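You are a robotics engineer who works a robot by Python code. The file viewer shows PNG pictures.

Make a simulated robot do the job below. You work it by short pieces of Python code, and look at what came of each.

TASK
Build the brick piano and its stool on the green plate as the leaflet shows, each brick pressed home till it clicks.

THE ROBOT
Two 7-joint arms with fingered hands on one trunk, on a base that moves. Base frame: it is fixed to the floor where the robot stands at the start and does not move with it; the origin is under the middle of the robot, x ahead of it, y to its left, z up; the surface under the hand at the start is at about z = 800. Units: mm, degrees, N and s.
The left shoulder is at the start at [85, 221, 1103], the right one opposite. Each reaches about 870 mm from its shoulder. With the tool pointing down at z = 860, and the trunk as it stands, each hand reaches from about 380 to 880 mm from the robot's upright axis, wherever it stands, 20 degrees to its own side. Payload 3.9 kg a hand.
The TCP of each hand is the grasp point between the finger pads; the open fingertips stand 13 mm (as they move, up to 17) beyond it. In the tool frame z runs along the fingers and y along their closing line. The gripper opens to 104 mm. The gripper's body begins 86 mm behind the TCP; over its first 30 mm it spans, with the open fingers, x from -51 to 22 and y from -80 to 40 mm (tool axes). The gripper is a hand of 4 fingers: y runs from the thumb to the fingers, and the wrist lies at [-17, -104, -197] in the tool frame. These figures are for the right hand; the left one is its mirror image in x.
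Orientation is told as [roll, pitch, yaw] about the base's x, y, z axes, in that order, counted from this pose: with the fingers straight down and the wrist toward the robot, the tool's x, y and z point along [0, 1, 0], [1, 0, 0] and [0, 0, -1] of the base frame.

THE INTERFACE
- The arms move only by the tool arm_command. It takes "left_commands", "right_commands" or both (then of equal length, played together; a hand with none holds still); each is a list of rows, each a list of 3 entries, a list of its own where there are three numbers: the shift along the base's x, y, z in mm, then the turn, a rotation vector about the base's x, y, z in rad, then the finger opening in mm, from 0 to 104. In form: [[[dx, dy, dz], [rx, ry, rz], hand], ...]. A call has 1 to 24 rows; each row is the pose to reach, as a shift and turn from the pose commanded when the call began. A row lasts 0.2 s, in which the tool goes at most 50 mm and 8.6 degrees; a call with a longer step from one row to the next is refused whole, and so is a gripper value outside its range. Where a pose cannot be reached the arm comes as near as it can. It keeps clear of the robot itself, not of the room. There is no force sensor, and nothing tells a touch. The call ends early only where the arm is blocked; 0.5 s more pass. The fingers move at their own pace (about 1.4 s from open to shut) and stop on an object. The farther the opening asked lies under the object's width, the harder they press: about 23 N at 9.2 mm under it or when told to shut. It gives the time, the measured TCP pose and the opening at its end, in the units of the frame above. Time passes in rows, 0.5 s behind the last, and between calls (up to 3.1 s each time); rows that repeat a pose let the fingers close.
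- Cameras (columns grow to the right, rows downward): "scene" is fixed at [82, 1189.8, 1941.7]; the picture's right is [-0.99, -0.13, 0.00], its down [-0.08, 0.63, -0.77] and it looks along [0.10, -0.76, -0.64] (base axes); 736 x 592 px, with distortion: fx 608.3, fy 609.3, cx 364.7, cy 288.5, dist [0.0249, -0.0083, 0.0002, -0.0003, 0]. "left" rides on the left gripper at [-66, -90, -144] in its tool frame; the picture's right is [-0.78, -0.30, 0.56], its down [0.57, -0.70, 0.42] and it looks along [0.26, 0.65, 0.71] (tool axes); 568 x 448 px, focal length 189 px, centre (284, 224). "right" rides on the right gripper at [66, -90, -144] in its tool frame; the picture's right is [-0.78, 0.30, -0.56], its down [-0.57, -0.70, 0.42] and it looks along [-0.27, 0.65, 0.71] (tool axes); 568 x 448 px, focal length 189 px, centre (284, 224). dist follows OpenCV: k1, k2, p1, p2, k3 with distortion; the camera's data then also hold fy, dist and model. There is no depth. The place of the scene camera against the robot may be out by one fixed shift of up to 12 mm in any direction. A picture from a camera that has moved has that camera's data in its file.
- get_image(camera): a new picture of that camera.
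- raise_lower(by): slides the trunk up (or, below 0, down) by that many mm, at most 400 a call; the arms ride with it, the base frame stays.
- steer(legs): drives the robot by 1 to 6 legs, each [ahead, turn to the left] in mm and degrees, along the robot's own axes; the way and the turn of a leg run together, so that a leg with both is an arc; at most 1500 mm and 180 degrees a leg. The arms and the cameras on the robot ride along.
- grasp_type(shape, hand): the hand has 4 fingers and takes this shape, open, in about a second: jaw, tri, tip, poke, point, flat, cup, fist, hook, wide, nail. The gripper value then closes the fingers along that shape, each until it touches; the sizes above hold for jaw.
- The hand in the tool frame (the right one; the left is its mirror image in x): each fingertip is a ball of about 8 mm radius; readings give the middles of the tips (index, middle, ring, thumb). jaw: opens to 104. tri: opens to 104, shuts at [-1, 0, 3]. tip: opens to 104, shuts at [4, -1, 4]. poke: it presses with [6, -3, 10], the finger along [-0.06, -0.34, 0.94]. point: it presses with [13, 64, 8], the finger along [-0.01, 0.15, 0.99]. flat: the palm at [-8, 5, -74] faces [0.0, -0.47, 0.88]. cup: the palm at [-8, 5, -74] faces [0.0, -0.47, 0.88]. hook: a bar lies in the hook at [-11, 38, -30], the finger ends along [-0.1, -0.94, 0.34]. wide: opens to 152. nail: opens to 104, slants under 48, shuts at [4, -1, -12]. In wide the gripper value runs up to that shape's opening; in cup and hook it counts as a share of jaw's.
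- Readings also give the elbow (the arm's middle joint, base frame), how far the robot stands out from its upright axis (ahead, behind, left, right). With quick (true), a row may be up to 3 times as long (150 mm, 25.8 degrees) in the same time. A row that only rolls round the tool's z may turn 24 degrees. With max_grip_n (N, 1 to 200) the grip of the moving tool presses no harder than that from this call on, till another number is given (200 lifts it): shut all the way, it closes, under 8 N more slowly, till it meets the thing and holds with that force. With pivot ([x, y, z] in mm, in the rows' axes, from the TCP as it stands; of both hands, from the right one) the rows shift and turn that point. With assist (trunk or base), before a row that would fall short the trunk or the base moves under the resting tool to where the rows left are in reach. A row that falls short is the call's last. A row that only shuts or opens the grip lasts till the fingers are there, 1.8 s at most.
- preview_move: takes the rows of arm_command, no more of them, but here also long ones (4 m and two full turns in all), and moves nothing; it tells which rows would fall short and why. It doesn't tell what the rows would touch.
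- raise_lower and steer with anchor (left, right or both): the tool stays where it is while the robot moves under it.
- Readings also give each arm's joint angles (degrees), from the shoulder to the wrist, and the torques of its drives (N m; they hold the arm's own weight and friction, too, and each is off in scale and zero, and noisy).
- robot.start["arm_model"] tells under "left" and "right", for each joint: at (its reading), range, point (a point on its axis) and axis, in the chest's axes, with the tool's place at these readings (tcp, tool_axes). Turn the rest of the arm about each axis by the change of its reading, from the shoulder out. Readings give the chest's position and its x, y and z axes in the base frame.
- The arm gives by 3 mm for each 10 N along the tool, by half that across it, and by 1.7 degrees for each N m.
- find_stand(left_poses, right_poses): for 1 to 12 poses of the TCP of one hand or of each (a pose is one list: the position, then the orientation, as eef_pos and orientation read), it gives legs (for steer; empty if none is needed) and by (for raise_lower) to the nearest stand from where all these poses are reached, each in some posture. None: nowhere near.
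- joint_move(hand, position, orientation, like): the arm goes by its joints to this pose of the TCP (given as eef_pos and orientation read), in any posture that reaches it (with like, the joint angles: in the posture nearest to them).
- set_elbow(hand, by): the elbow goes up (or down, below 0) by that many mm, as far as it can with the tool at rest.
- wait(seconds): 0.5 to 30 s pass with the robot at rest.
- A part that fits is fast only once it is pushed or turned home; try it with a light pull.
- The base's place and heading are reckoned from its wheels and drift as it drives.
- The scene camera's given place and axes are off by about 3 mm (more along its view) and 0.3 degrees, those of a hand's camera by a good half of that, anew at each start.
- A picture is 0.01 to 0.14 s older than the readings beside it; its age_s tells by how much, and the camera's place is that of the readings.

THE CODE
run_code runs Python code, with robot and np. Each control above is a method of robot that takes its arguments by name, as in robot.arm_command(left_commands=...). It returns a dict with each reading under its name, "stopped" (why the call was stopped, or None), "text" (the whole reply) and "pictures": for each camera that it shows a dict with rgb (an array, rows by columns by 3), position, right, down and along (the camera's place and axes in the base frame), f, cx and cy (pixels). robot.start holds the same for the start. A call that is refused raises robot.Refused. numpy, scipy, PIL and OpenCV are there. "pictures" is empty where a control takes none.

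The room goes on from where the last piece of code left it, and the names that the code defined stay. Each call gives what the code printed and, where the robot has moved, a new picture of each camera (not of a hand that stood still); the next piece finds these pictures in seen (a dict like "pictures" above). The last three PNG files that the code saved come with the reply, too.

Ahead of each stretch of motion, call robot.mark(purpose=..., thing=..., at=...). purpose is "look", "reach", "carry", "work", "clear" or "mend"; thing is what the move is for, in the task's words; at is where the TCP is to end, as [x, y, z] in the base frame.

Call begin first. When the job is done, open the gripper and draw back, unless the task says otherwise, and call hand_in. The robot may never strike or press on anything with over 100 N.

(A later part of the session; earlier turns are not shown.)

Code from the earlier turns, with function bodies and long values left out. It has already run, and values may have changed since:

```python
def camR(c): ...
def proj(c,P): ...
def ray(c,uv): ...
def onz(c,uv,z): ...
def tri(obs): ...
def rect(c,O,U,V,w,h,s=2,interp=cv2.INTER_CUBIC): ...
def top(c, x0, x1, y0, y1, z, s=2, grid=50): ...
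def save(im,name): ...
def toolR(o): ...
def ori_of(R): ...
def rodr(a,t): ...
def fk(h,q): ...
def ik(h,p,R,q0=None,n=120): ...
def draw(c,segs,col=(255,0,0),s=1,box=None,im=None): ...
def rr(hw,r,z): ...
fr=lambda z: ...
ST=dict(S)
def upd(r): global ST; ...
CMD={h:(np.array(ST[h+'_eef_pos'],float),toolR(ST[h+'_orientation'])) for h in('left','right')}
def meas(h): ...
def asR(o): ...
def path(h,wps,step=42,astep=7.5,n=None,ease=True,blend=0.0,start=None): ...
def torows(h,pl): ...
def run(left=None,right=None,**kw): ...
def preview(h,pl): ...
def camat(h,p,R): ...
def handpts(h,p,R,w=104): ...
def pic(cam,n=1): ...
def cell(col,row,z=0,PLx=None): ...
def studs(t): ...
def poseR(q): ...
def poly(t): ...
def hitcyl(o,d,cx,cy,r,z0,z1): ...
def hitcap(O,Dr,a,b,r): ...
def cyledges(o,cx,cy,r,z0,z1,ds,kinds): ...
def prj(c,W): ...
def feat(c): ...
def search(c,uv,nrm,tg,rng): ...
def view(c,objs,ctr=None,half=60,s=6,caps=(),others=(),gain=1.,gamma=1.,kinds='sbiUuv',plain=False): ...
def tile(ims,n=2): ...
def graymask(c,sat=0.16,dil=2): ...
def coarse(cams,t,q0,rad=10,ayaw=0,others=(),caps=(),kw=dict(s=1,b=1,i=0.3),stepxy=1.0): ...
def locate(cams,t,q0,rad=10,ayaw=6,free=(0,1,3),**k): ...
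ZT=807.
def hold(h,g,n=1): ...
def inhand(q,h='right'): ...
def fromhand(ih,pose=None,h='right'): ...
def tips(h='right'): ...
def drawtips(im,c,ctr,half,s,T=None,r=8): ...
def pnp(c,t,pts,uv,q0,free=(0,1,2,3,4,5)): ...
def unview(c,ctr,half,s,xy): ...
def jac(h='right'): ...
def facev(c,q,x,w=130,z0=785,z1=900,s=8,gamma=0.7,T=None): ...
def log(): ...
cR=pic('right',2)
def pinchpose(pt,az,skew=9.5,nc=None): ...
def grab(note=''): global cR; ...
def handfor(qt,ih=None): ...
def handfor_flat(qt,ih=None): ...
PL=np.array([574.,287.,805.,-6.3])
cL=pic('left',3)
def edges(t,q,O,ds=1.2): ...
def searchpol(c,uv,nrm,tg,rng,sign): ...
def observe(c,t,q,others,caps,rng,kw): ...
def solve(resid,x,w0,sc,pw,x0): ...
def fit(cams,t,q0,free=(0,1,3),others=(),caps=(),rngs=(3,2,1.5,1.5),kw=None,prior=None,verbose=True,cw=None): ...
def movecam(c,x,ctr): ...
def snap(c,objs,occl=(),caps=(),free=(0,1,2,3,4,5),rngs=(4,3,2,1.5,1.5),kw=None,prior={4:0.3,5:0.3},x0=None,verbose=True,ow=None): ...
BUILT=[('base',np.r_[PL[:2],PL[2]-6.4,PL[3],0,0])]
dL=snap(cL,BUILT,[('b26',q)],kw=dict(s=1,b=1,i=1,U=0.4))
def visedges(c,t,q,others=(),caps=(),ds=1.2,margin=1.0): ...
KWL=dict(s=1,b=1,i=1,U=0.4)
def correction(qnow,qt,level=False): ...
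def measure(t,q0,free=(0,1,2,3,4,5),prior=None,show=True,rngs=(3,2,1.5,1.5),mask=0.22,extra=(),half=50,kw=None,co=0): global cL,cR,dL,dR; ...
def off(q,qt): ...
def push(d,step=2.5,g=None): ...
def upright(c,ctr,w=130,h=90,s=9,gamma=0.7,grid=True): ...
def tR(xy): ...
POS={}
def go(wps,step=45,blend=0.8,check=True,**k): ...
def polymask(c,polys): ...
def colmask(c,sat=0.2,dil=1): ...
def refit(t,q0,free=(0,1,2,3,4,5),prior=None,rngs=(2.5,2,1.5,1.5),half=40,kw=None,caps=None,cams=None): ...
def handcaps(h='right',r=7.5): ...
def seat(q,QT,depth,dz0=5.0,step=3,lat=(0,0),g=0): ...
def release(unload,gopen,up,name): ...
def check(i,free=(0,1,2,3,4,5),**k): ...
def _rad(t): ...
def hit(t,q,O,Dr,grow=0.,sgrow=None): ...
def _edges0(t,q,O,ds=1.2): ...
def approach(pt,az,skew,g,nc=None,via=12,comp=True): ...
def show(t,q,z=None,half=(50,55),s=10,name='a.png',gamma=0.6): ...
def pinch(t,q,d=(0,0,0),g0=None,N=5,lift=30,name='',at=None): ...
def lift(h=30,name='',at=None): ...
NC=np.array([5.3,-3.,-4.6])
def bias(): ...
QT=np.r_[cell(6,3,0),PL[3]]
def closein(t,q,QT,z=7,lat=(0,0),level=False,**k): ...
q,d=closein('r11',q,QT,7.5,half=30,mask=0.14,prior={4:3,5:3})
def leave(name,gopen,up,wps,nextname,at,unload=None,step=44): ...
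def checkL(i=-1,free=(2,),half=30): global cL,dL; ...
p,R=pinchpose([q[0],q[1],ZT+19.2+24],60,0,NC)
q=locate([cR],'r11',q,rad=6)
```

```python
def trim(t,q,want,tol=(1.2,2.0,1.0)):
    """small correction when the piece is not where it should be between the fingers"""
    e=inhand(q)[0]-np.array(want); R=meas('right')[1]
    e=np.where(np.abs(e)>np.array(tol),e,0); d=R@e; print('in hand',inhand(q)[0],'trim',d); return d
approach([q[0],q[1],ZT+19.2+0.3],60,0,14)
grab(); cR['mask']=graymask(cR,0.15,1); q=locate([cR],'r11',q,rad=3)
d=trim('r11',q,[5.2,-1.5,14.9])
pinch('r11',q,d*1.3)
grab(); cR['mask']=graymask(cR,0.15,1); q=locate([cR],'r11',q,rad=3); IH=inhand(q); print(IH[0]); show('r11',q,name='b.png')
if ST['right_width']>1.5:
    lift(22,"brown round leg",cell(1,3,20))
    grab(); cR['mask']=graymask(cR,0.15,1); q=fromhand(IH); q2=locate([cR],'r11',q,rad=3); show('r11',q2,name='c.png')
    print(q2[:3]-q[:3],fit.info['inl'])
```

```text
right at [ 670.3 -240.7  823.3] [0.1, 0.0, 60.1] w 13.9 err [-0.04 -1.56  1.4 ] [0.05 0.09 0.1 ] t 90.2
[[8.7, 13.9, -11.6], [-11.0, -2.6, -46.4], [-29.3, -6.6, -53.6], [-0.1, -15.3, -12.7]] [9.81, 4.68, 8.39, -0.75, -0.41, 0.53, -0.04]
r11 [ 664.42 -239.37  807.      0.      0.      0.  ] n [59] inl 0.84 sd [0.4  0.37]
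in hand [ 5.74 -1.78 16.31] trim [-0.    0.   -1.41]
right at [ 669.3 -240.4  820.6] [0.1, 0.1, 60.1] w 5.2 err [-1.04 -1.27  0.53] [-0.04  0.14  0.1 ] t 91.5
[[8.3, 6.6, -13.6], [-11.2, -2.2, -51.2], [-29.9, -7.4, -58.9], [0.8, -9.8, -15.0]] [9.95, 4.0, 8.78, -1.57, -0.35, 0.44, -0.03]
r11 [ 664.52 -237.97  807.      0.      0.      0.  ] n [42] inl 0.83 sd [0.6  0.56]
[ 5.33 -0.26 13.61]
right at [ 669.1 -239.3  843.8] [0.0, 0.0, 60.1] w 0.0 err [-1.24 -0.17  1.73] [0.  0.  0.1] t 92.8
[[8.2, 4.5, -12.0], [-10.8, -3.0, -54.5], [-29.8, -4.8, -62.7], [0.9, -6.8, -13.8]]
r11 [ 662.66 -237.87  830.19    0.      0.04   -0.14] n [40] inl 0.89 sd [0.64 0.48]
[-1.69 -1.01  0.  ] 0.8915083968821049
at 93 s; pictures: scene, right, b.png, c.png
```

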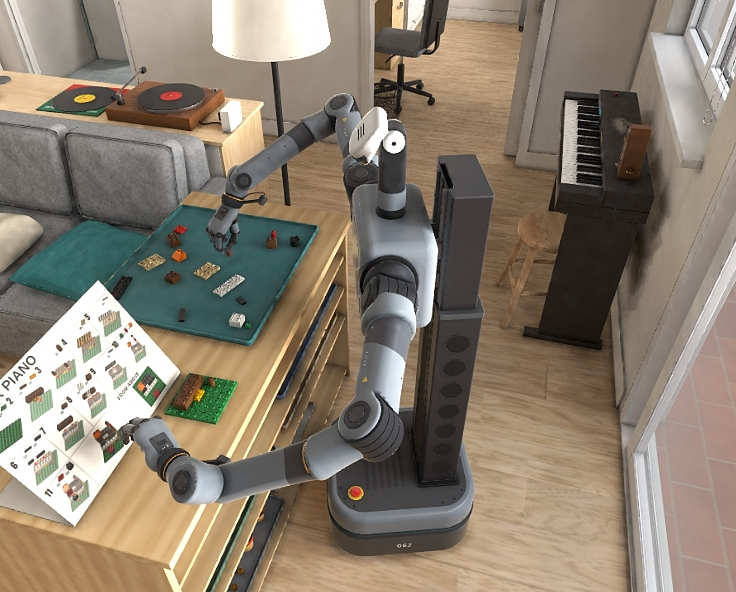

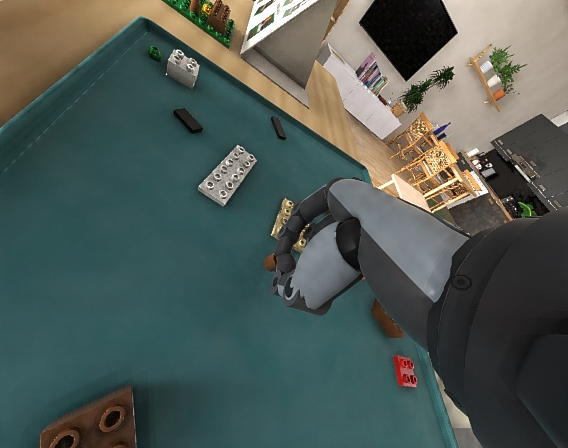

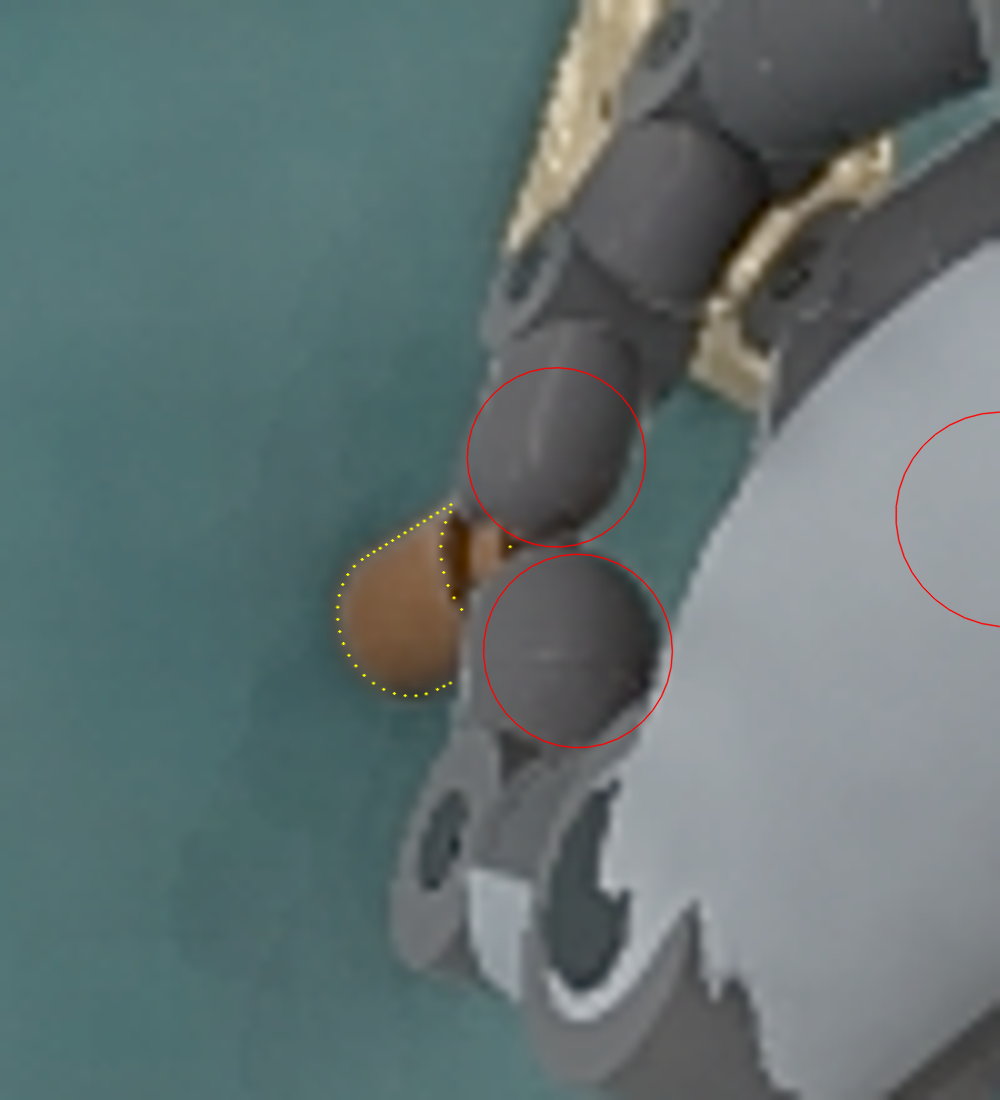

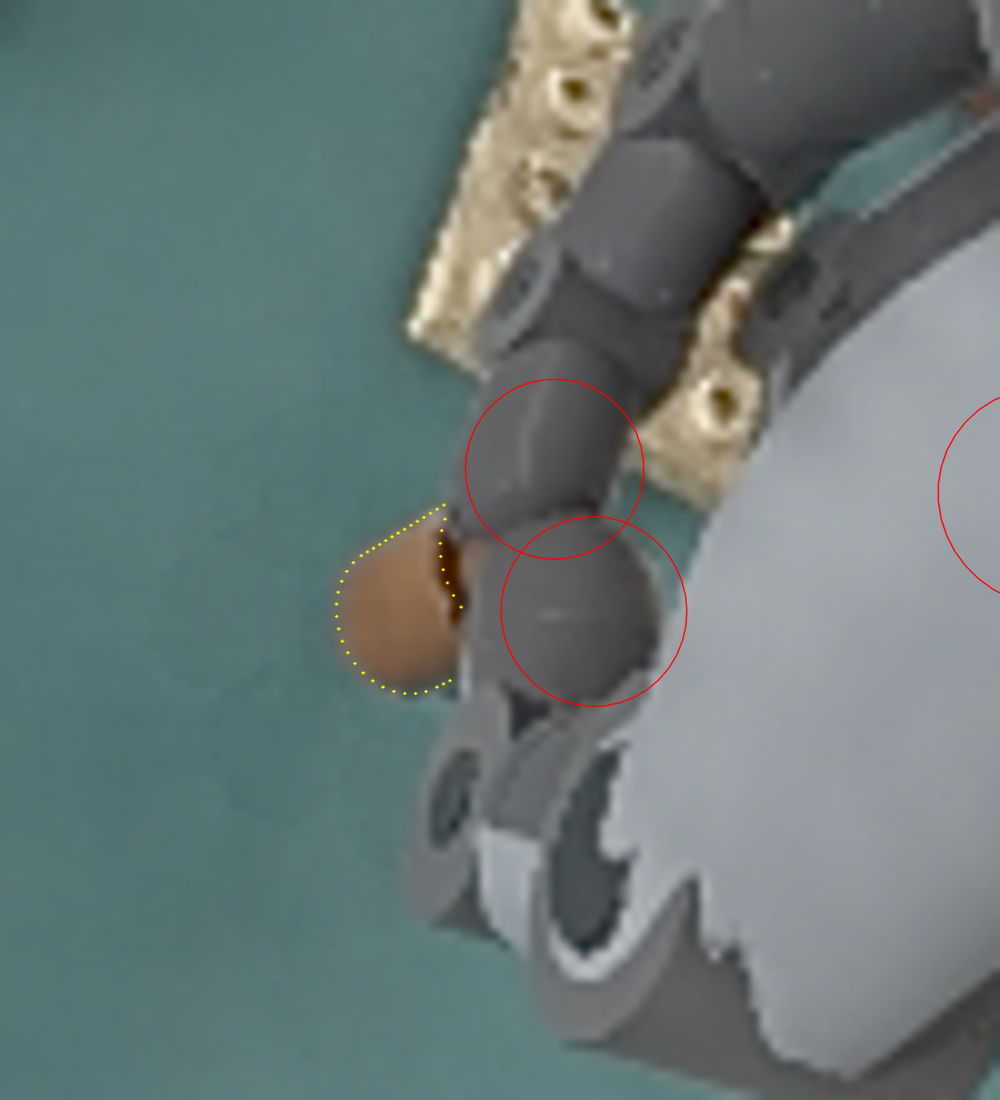

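```python
import inspect
from PIL import Image
for cam in ['scene','left','right']:
    c=robot.get_image(camera=cam)['pictures'][cam]
    im=Image.fromarray(c['rgb']); im=im.resize((im.width*2,im.height*2),Image.LANCZOS); im.save(cam+'.png')
```

```text
at 93 s; pictures: scene.png, left.png, right.png
```

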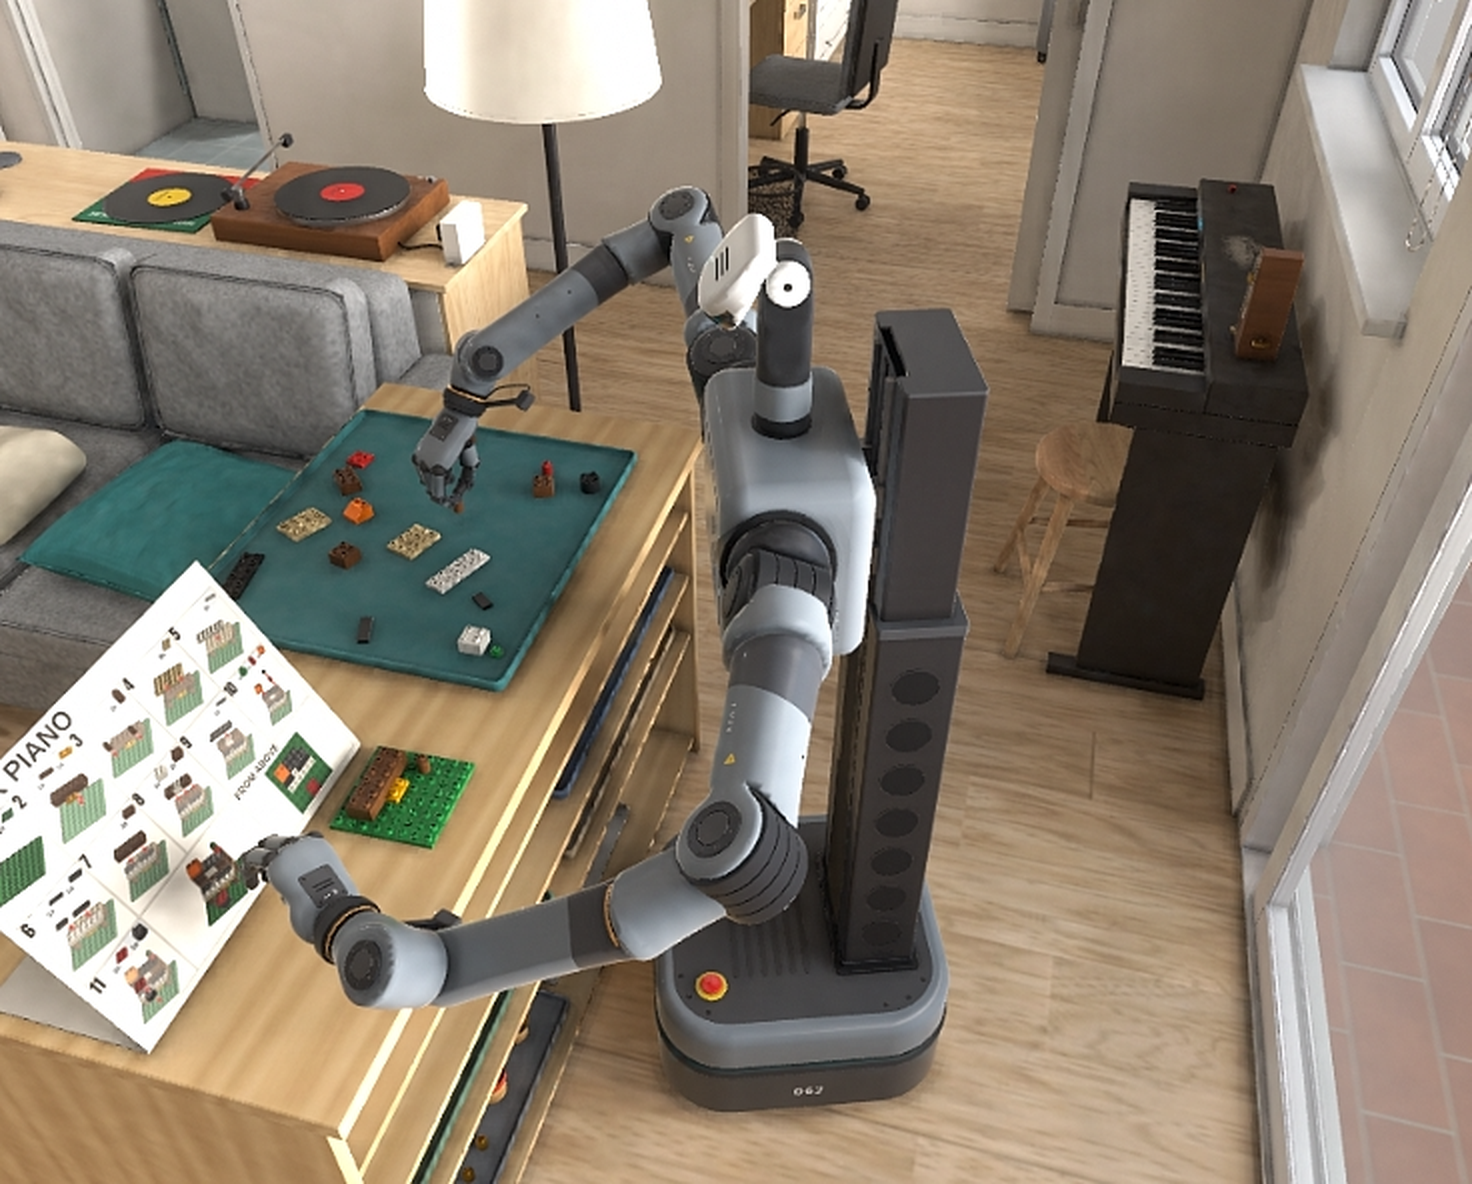

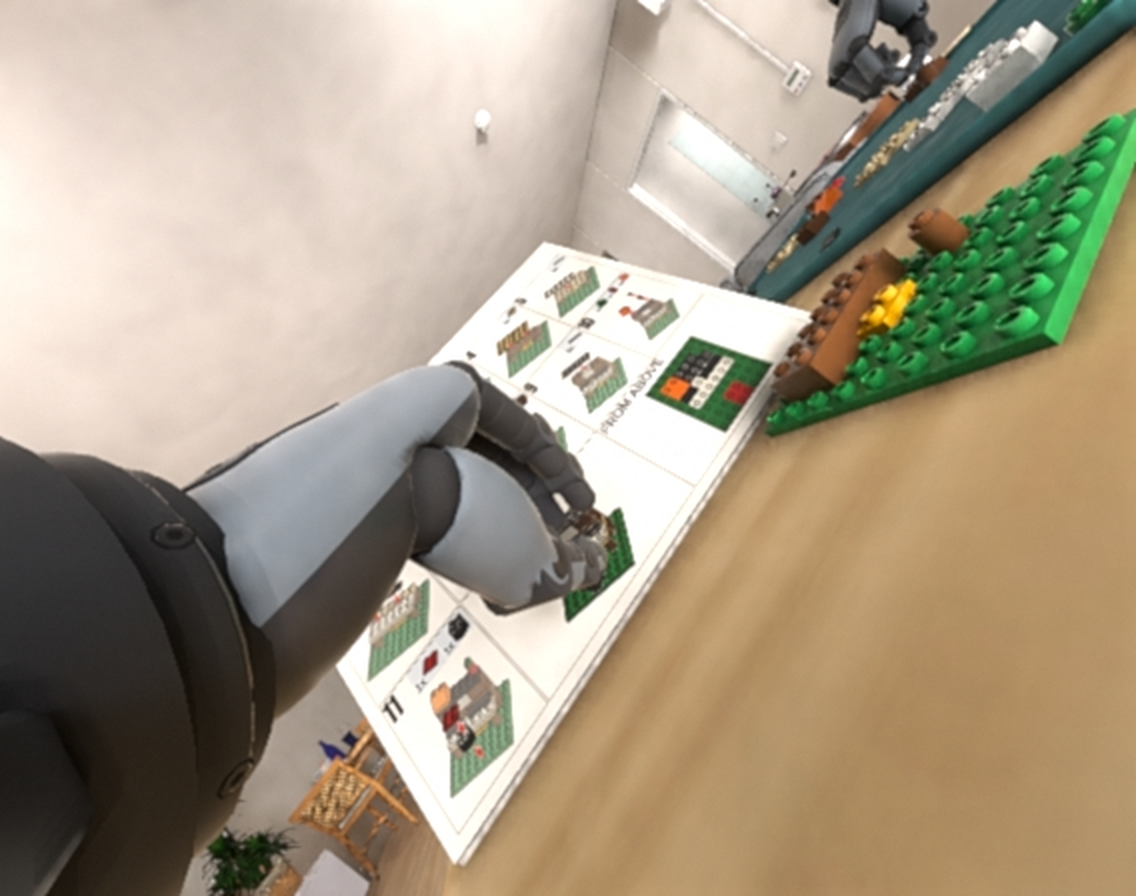

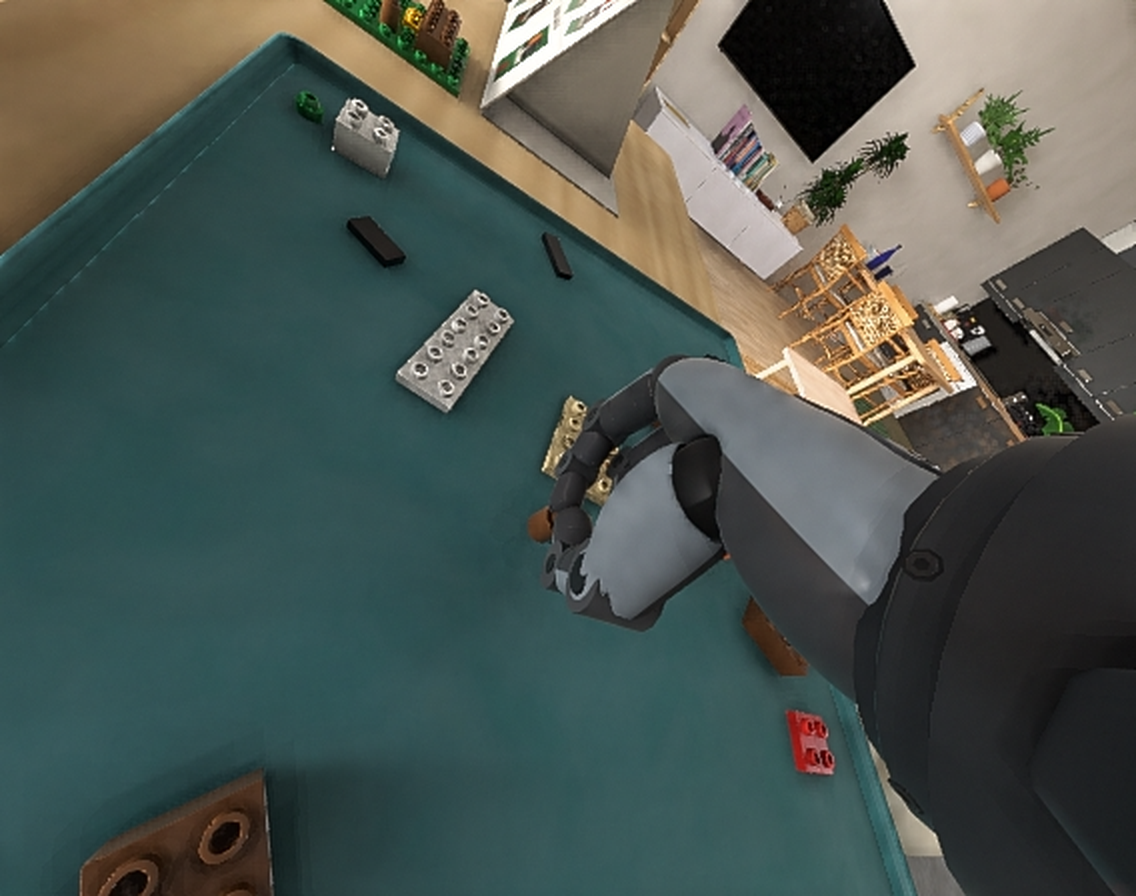

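```python
IH=inhand(q2); print(IH[0],q2)
QT=np.r_[cell(1,3,0),PL[3]]
R=asR(72); p=QT[:3]+[0,0,13]+bias()-R@IH[0]; print(p,bias())
robot.mark(purpose="carry",thing="brown round leg",at=(p-[0,0,13]).round().tolist())
r=go([((650,-170,868),62,0),((590,130,872),70,0),(p+[0,-12,30],72,0),(p,72,0)],step=42)
q=fromhand(IH); q[:3]-=bias(); print(q)
q=measure('r11',np.r_[q[:4],0,0],co=3,half=30,mask=0.14); off(q,QT)
```

```text
[ 6.29 -1.97 13.61] [ 662.66 -237.87  830.19    0.      0.04   -0.14]
[578.   328.34 831.46] [ 0.97  0.77 -0.15]
right at [578.9 327.5 831.4] [0.0, 0.1, 71.8] w 0.0 err [ 0.9  -0.84 -0.06] [-0.1   0.03 -0.2 ] t 96.5
[[8.2, 4.5, -12.0], [-10.8, -3.0, -54.5], [-29.8, -4.8, -62.7], [0.9, -6.8, -13.8]] [88.5, 20.8, -91.8, 90.6, 64.3, -39.9, 41.7]
[571.33 326.8  817.95  11.7   -0.05  -0.09]
snap [-2.72 -0.5   0.32  0.13  0.02  0.  ] n 798 inl 0.93 sd [0.1  0.06 0.18 0.07 0.11 0.12]
snap [-2.66 -0.75 -0.84 -0.04 -0.17  0.15] n 681 inl 0.78 sd [0.17 0.34 0.18 0.09 0.08 0.09]
r11 [572.86 329.51 816.55  11.7   -1.82  -2.81] n [38, 59] inl 0.84 sd [0.35 0.41 0.36 2.54 1.94]
OFF rows 2.20 cols(left+) 2.13 z 11.55 yaw 18.00 tilt -1.8 -2.8
at 96 s; pictures: scene, right, a.png
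```

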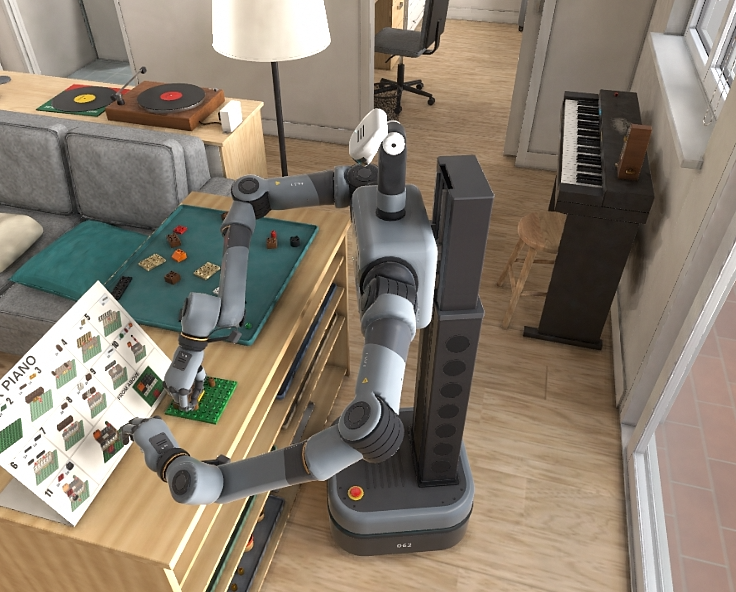

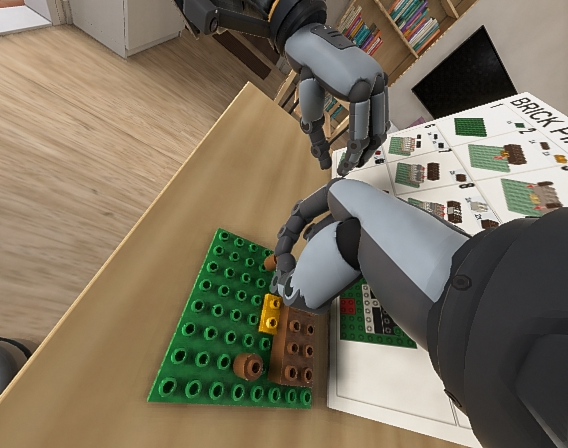

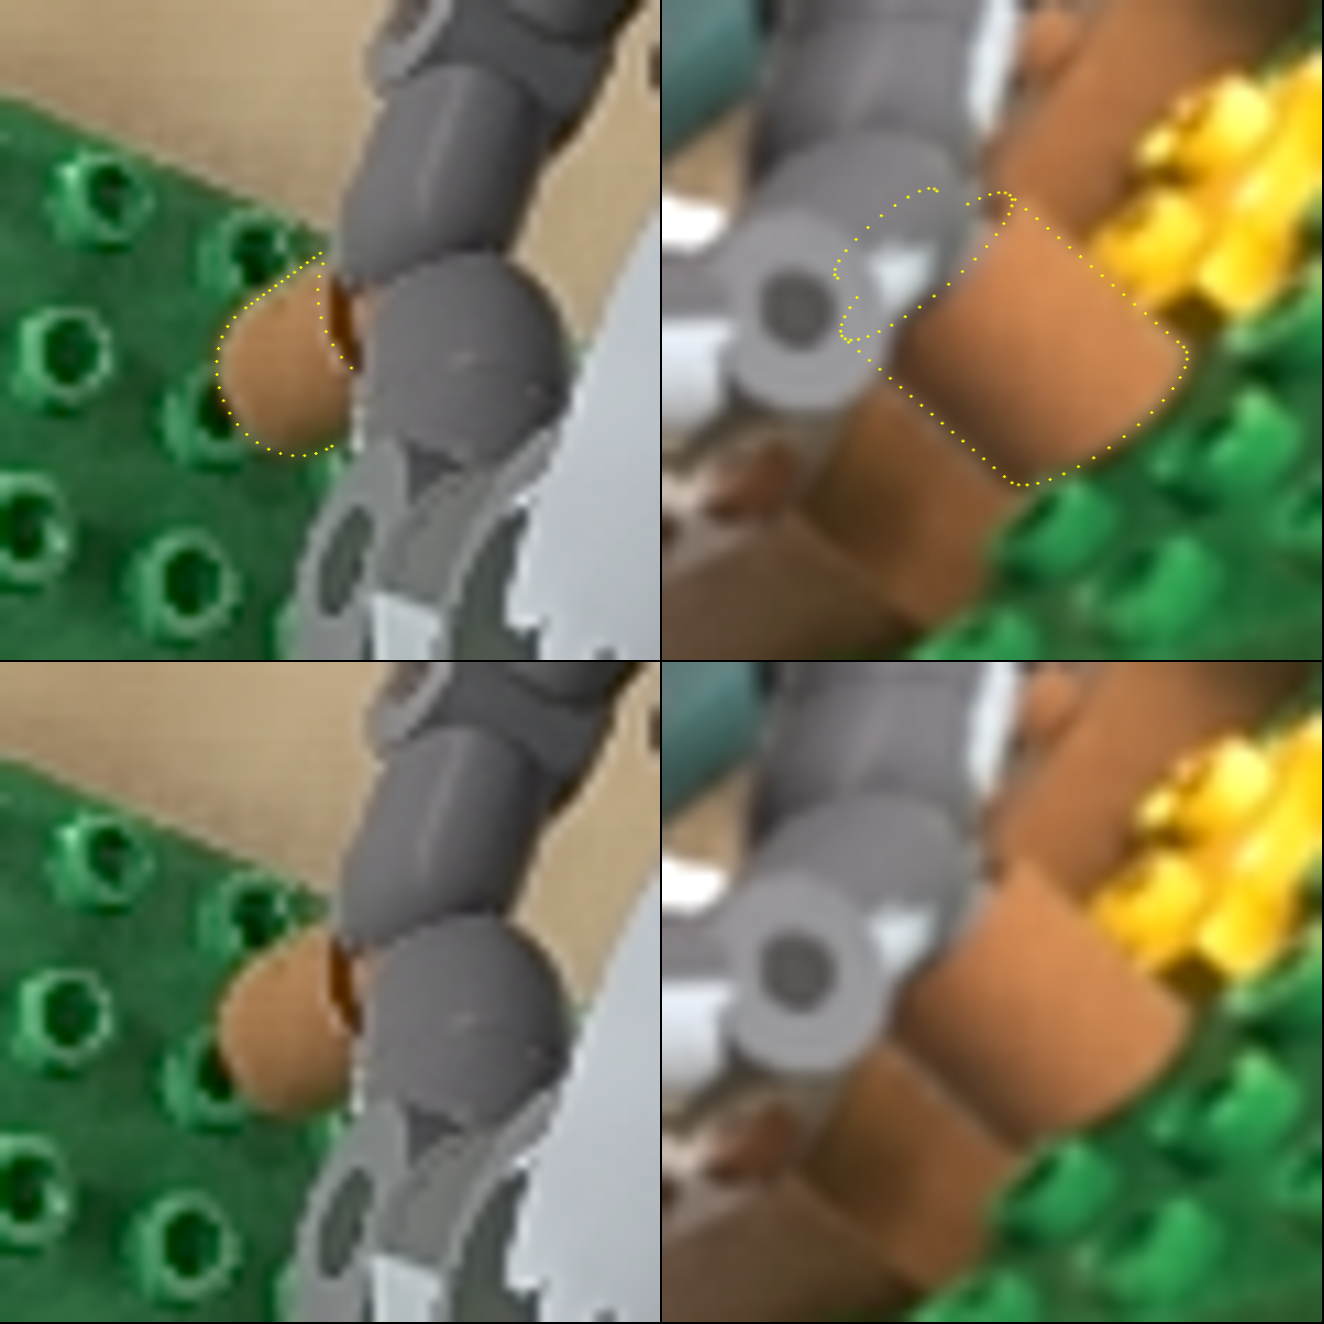

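```python
q[3]=QT[3]
q,d=closein('r11',q,QT,z=7,half=30,mask=0.14)
```

```text
right at [575.4 327.7 828.8] [0.0, 0.1, 71.9] w 0.0 err [-0.17  1.23  1.89] [-0.1   0.03 -0.1 ] t 97.3
snap [-4.19 -0.97 -0.28  0.04  0.02 -0.02] n 755 inl 0.93 sd [0.1  0.06 0.18 0.07 0.11 0.12]
snap [-2.67 -0.7  -0.8   0.02 -0.14  0.1 ] n 650 inl 0.80 sd [0.18 0.37 0.2  0.09 0.08 0.09]
r11 [568.29 328.09 811.47  -6.3    0.02  -1.39] n [37, 63] inl 0.87 sd [0.32 0.42 0.35 2.6  2.09]
OFF rows -2.18 cols(left+) 0.22 z 6.47 yaw 0.00 tilt 0.0 -1.4
at 97 s; pictures: scene, right, a.png
```

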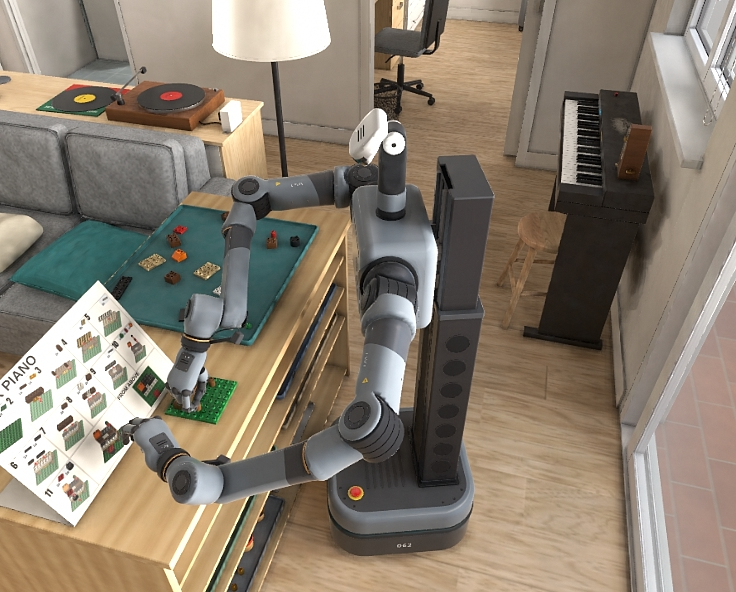

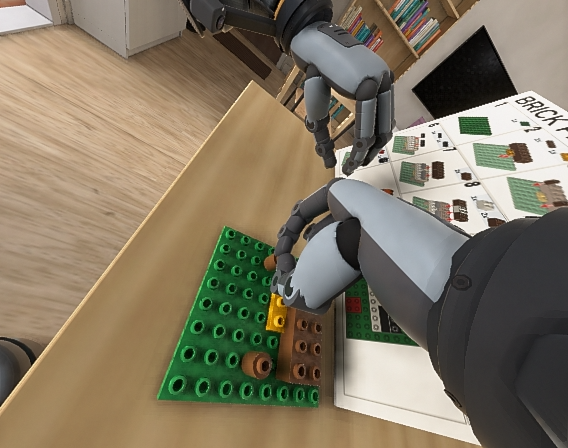

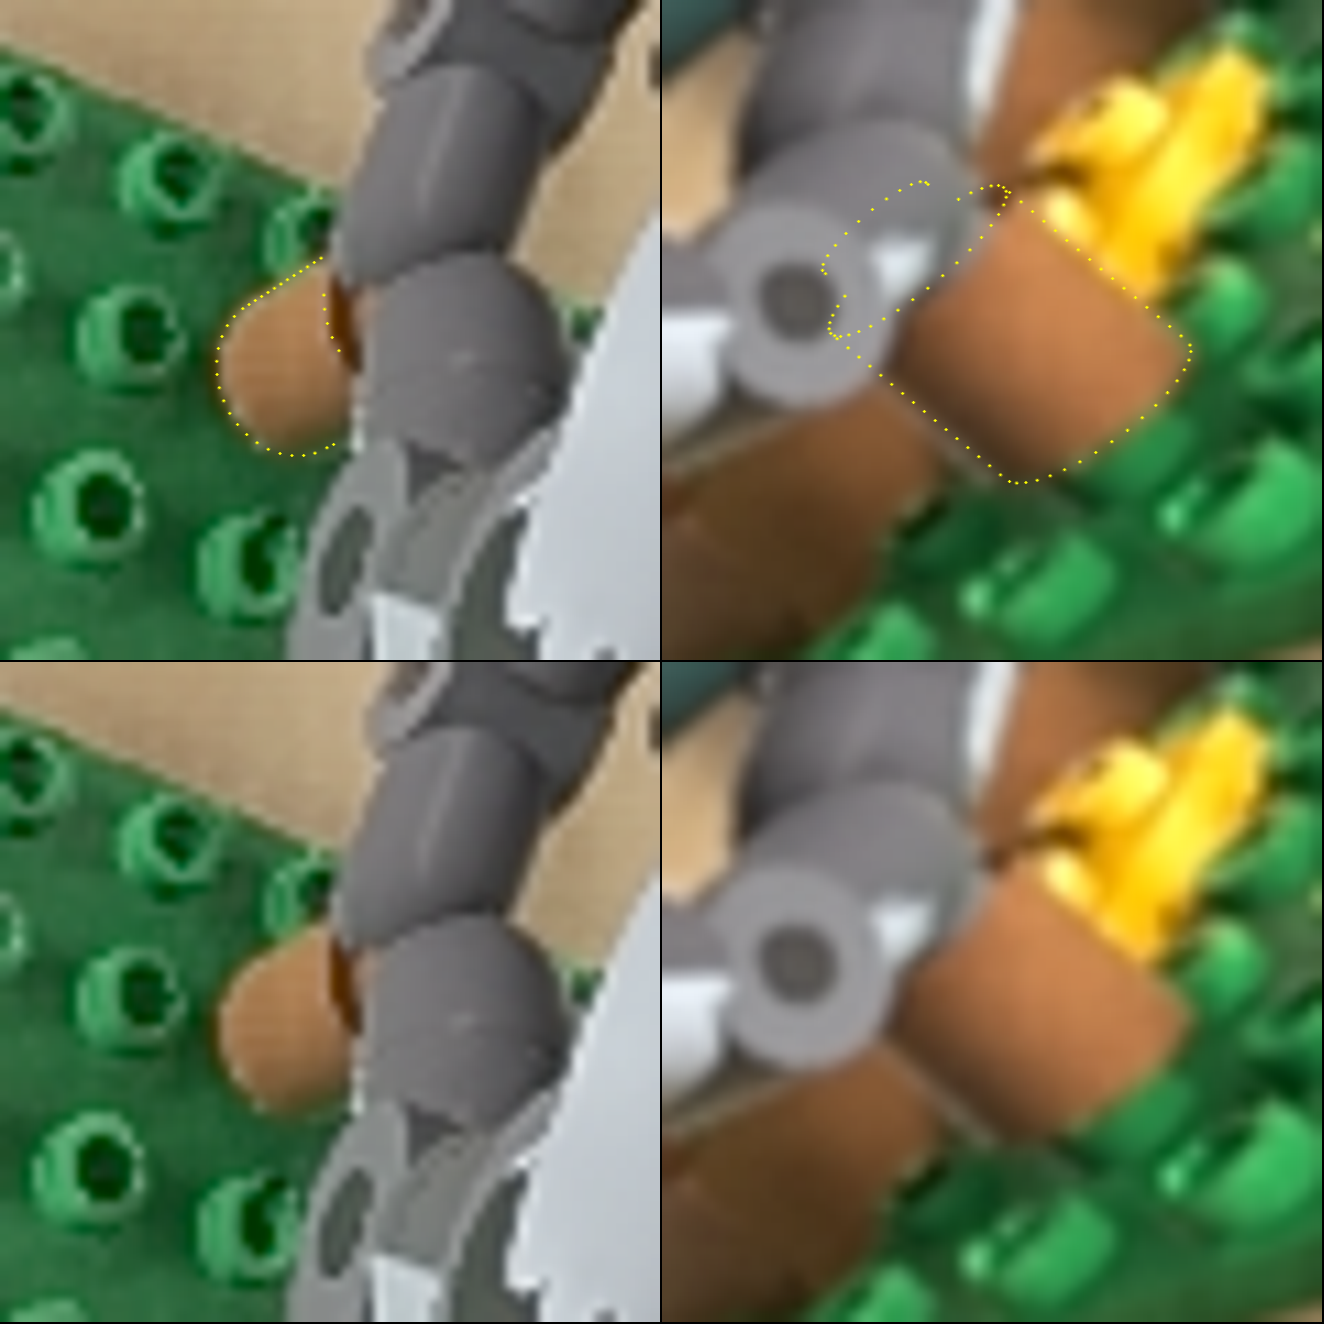

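```python
q,d=closein('r11',q,QT,z=5.0,lat=(-0.3,0),half=30,mask=0.14)
```

```text
right at [577.5 326.5 826.1] [0.0, 0.1, 71.9] w 0.0 err [0.08 0.46 0.66] [-0.1   0.03 -0.1 ] t 97.9
snap [-3.37  0.04 -1.38  0.12  0.02 -0.02] n 759 inl 0.94 sd [0.1  0.06 0.18 0.07 0.11 0.12]
snap [-2.71 -0.74 -0.8   0.01 -0.13  0.08] n 622 inl 0.80 sd [0.18 0.37 0.2  0.09 0.08 0.09]
r11 [570.02 327.07 810.23  -6.3   -0.28  -1.87] n [37, 61] inl 0.87 sd [0.32 0.41 0.37 2.43 2.16]
OFF rows -0.35 cols(left+) -0.61 z 5.23 yaw 0.00 tilt -0.3 -1.9
at 98 s; pictures: scene, a.png
```

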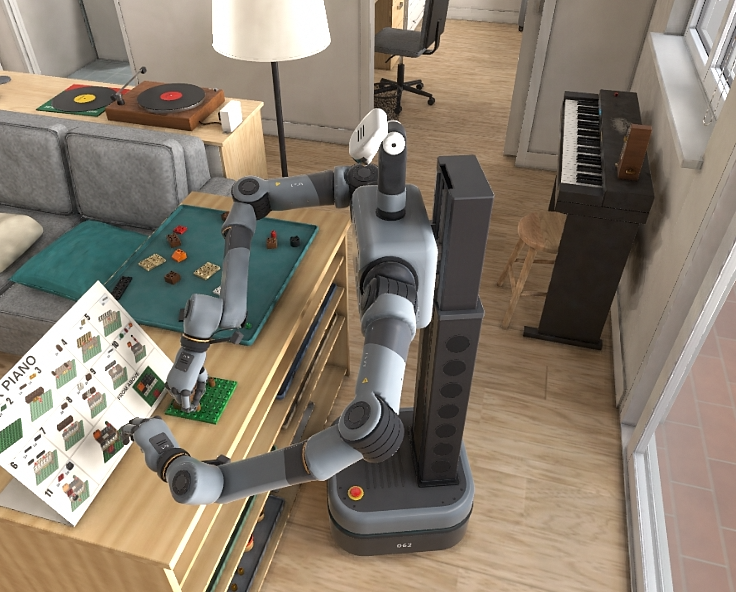

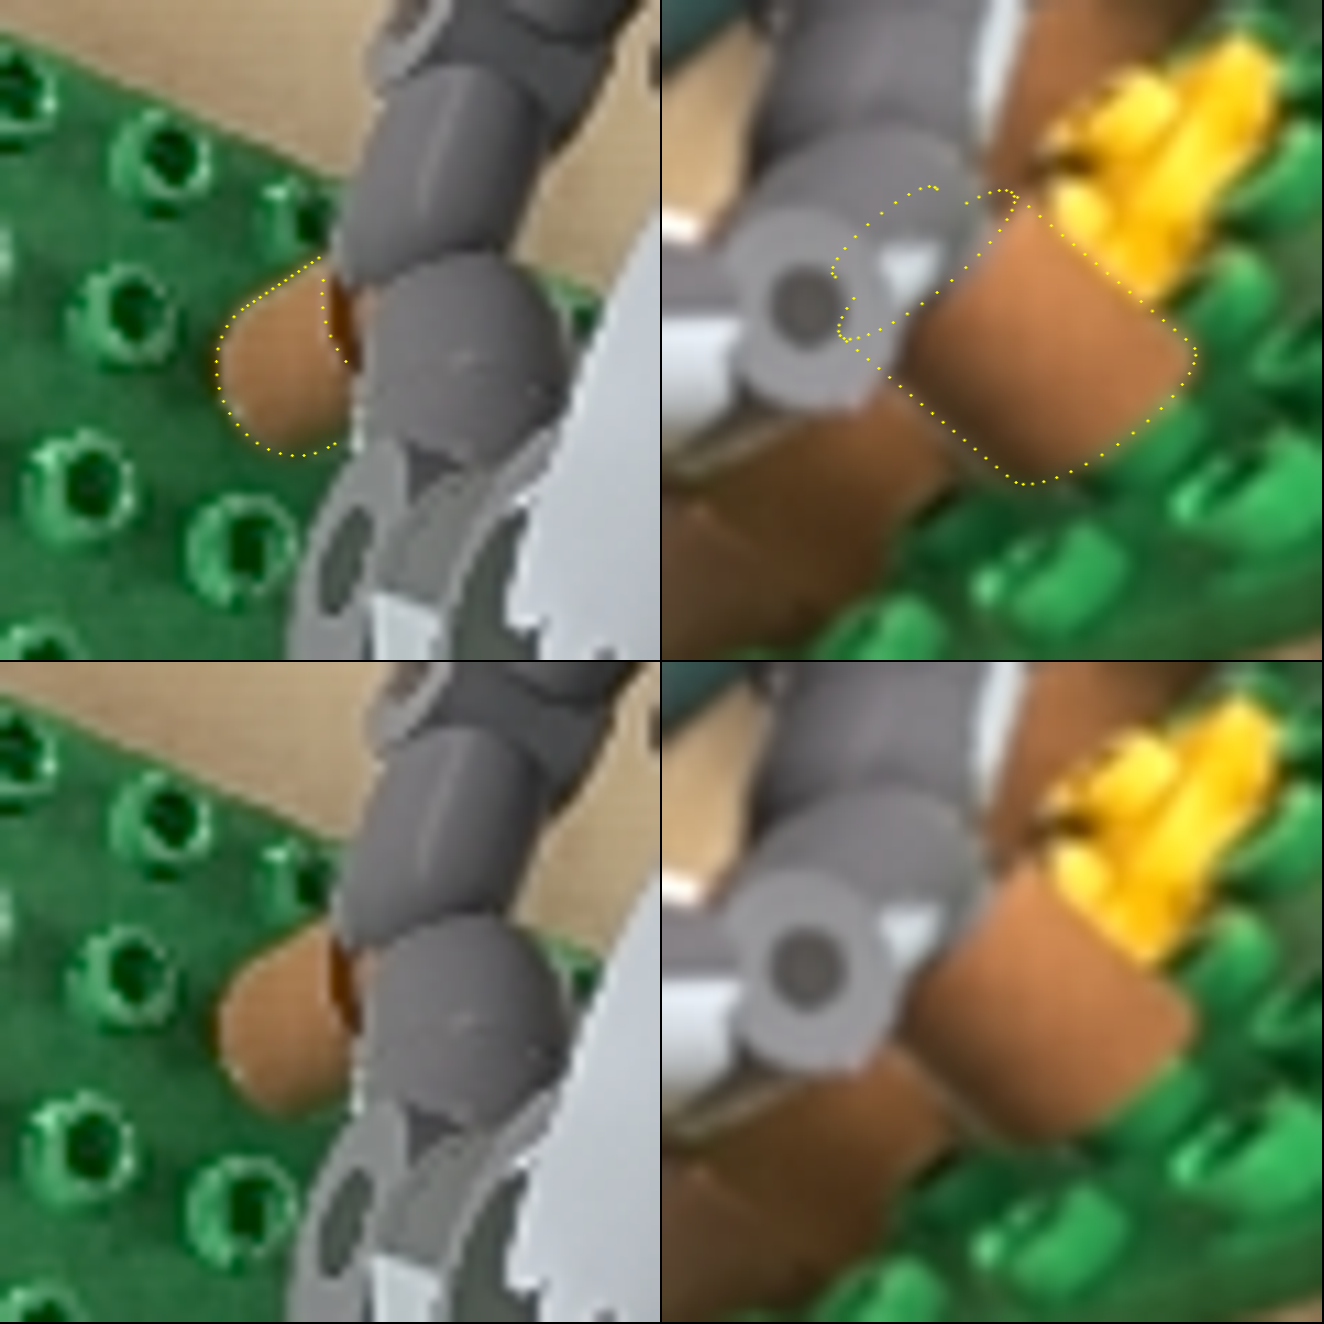

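```python
robot.mark(purpose="work",thing="brown round leg",at=(meas('right')[0]-[0,0,5]).round().tolist())
r=seat(q,QT,9.5,dz0=4.0,step=2.5)
q=measure('r11',np.r_[QT,0,0],half=30,mask=0.14); off(q,QT)
```

```text
right at [578.4 327.7 820.3] [-0.1, -0.5, 72.0] w 0.0 err [0.56 1.09 9.59] [ 0.44 -0.25 -0.  ] t 99.4
[[7.8, 4.5, -12.8], [-10.8, -3.0, -54.5], [-29.8, -4.8, -62.7], [1.2, -7.2, -14.7]] [10.31, 2.13, 2.75, -0.53, 0.07, -0.66, -0.17]
snap [-3.72 -0.61 -0.51  0.08 -0.02 -0.04] n 743 inl 0.93 sd [0.1  0.06 0.17 0.07 0.11 0.12]
snap [-4.13 -1.5  -0.58  0.11 -0.14  0.13] n 635 inl 0.77 sd [0.18 0.36 0.21 0.09 0.08 0.09]
r11 [569.82 327.52 805.05  -6.3   -1.85   1.13] n [39, 50] inl 0.82 sd [0.34 0.4  0.4  2.32 1.99]
OFF rows -0.60 cols(left+) -0.18 z 0.05 yaw 0.00 tilt -1.8 1.1
at 99 s; pictures: scene, right, a.png
```

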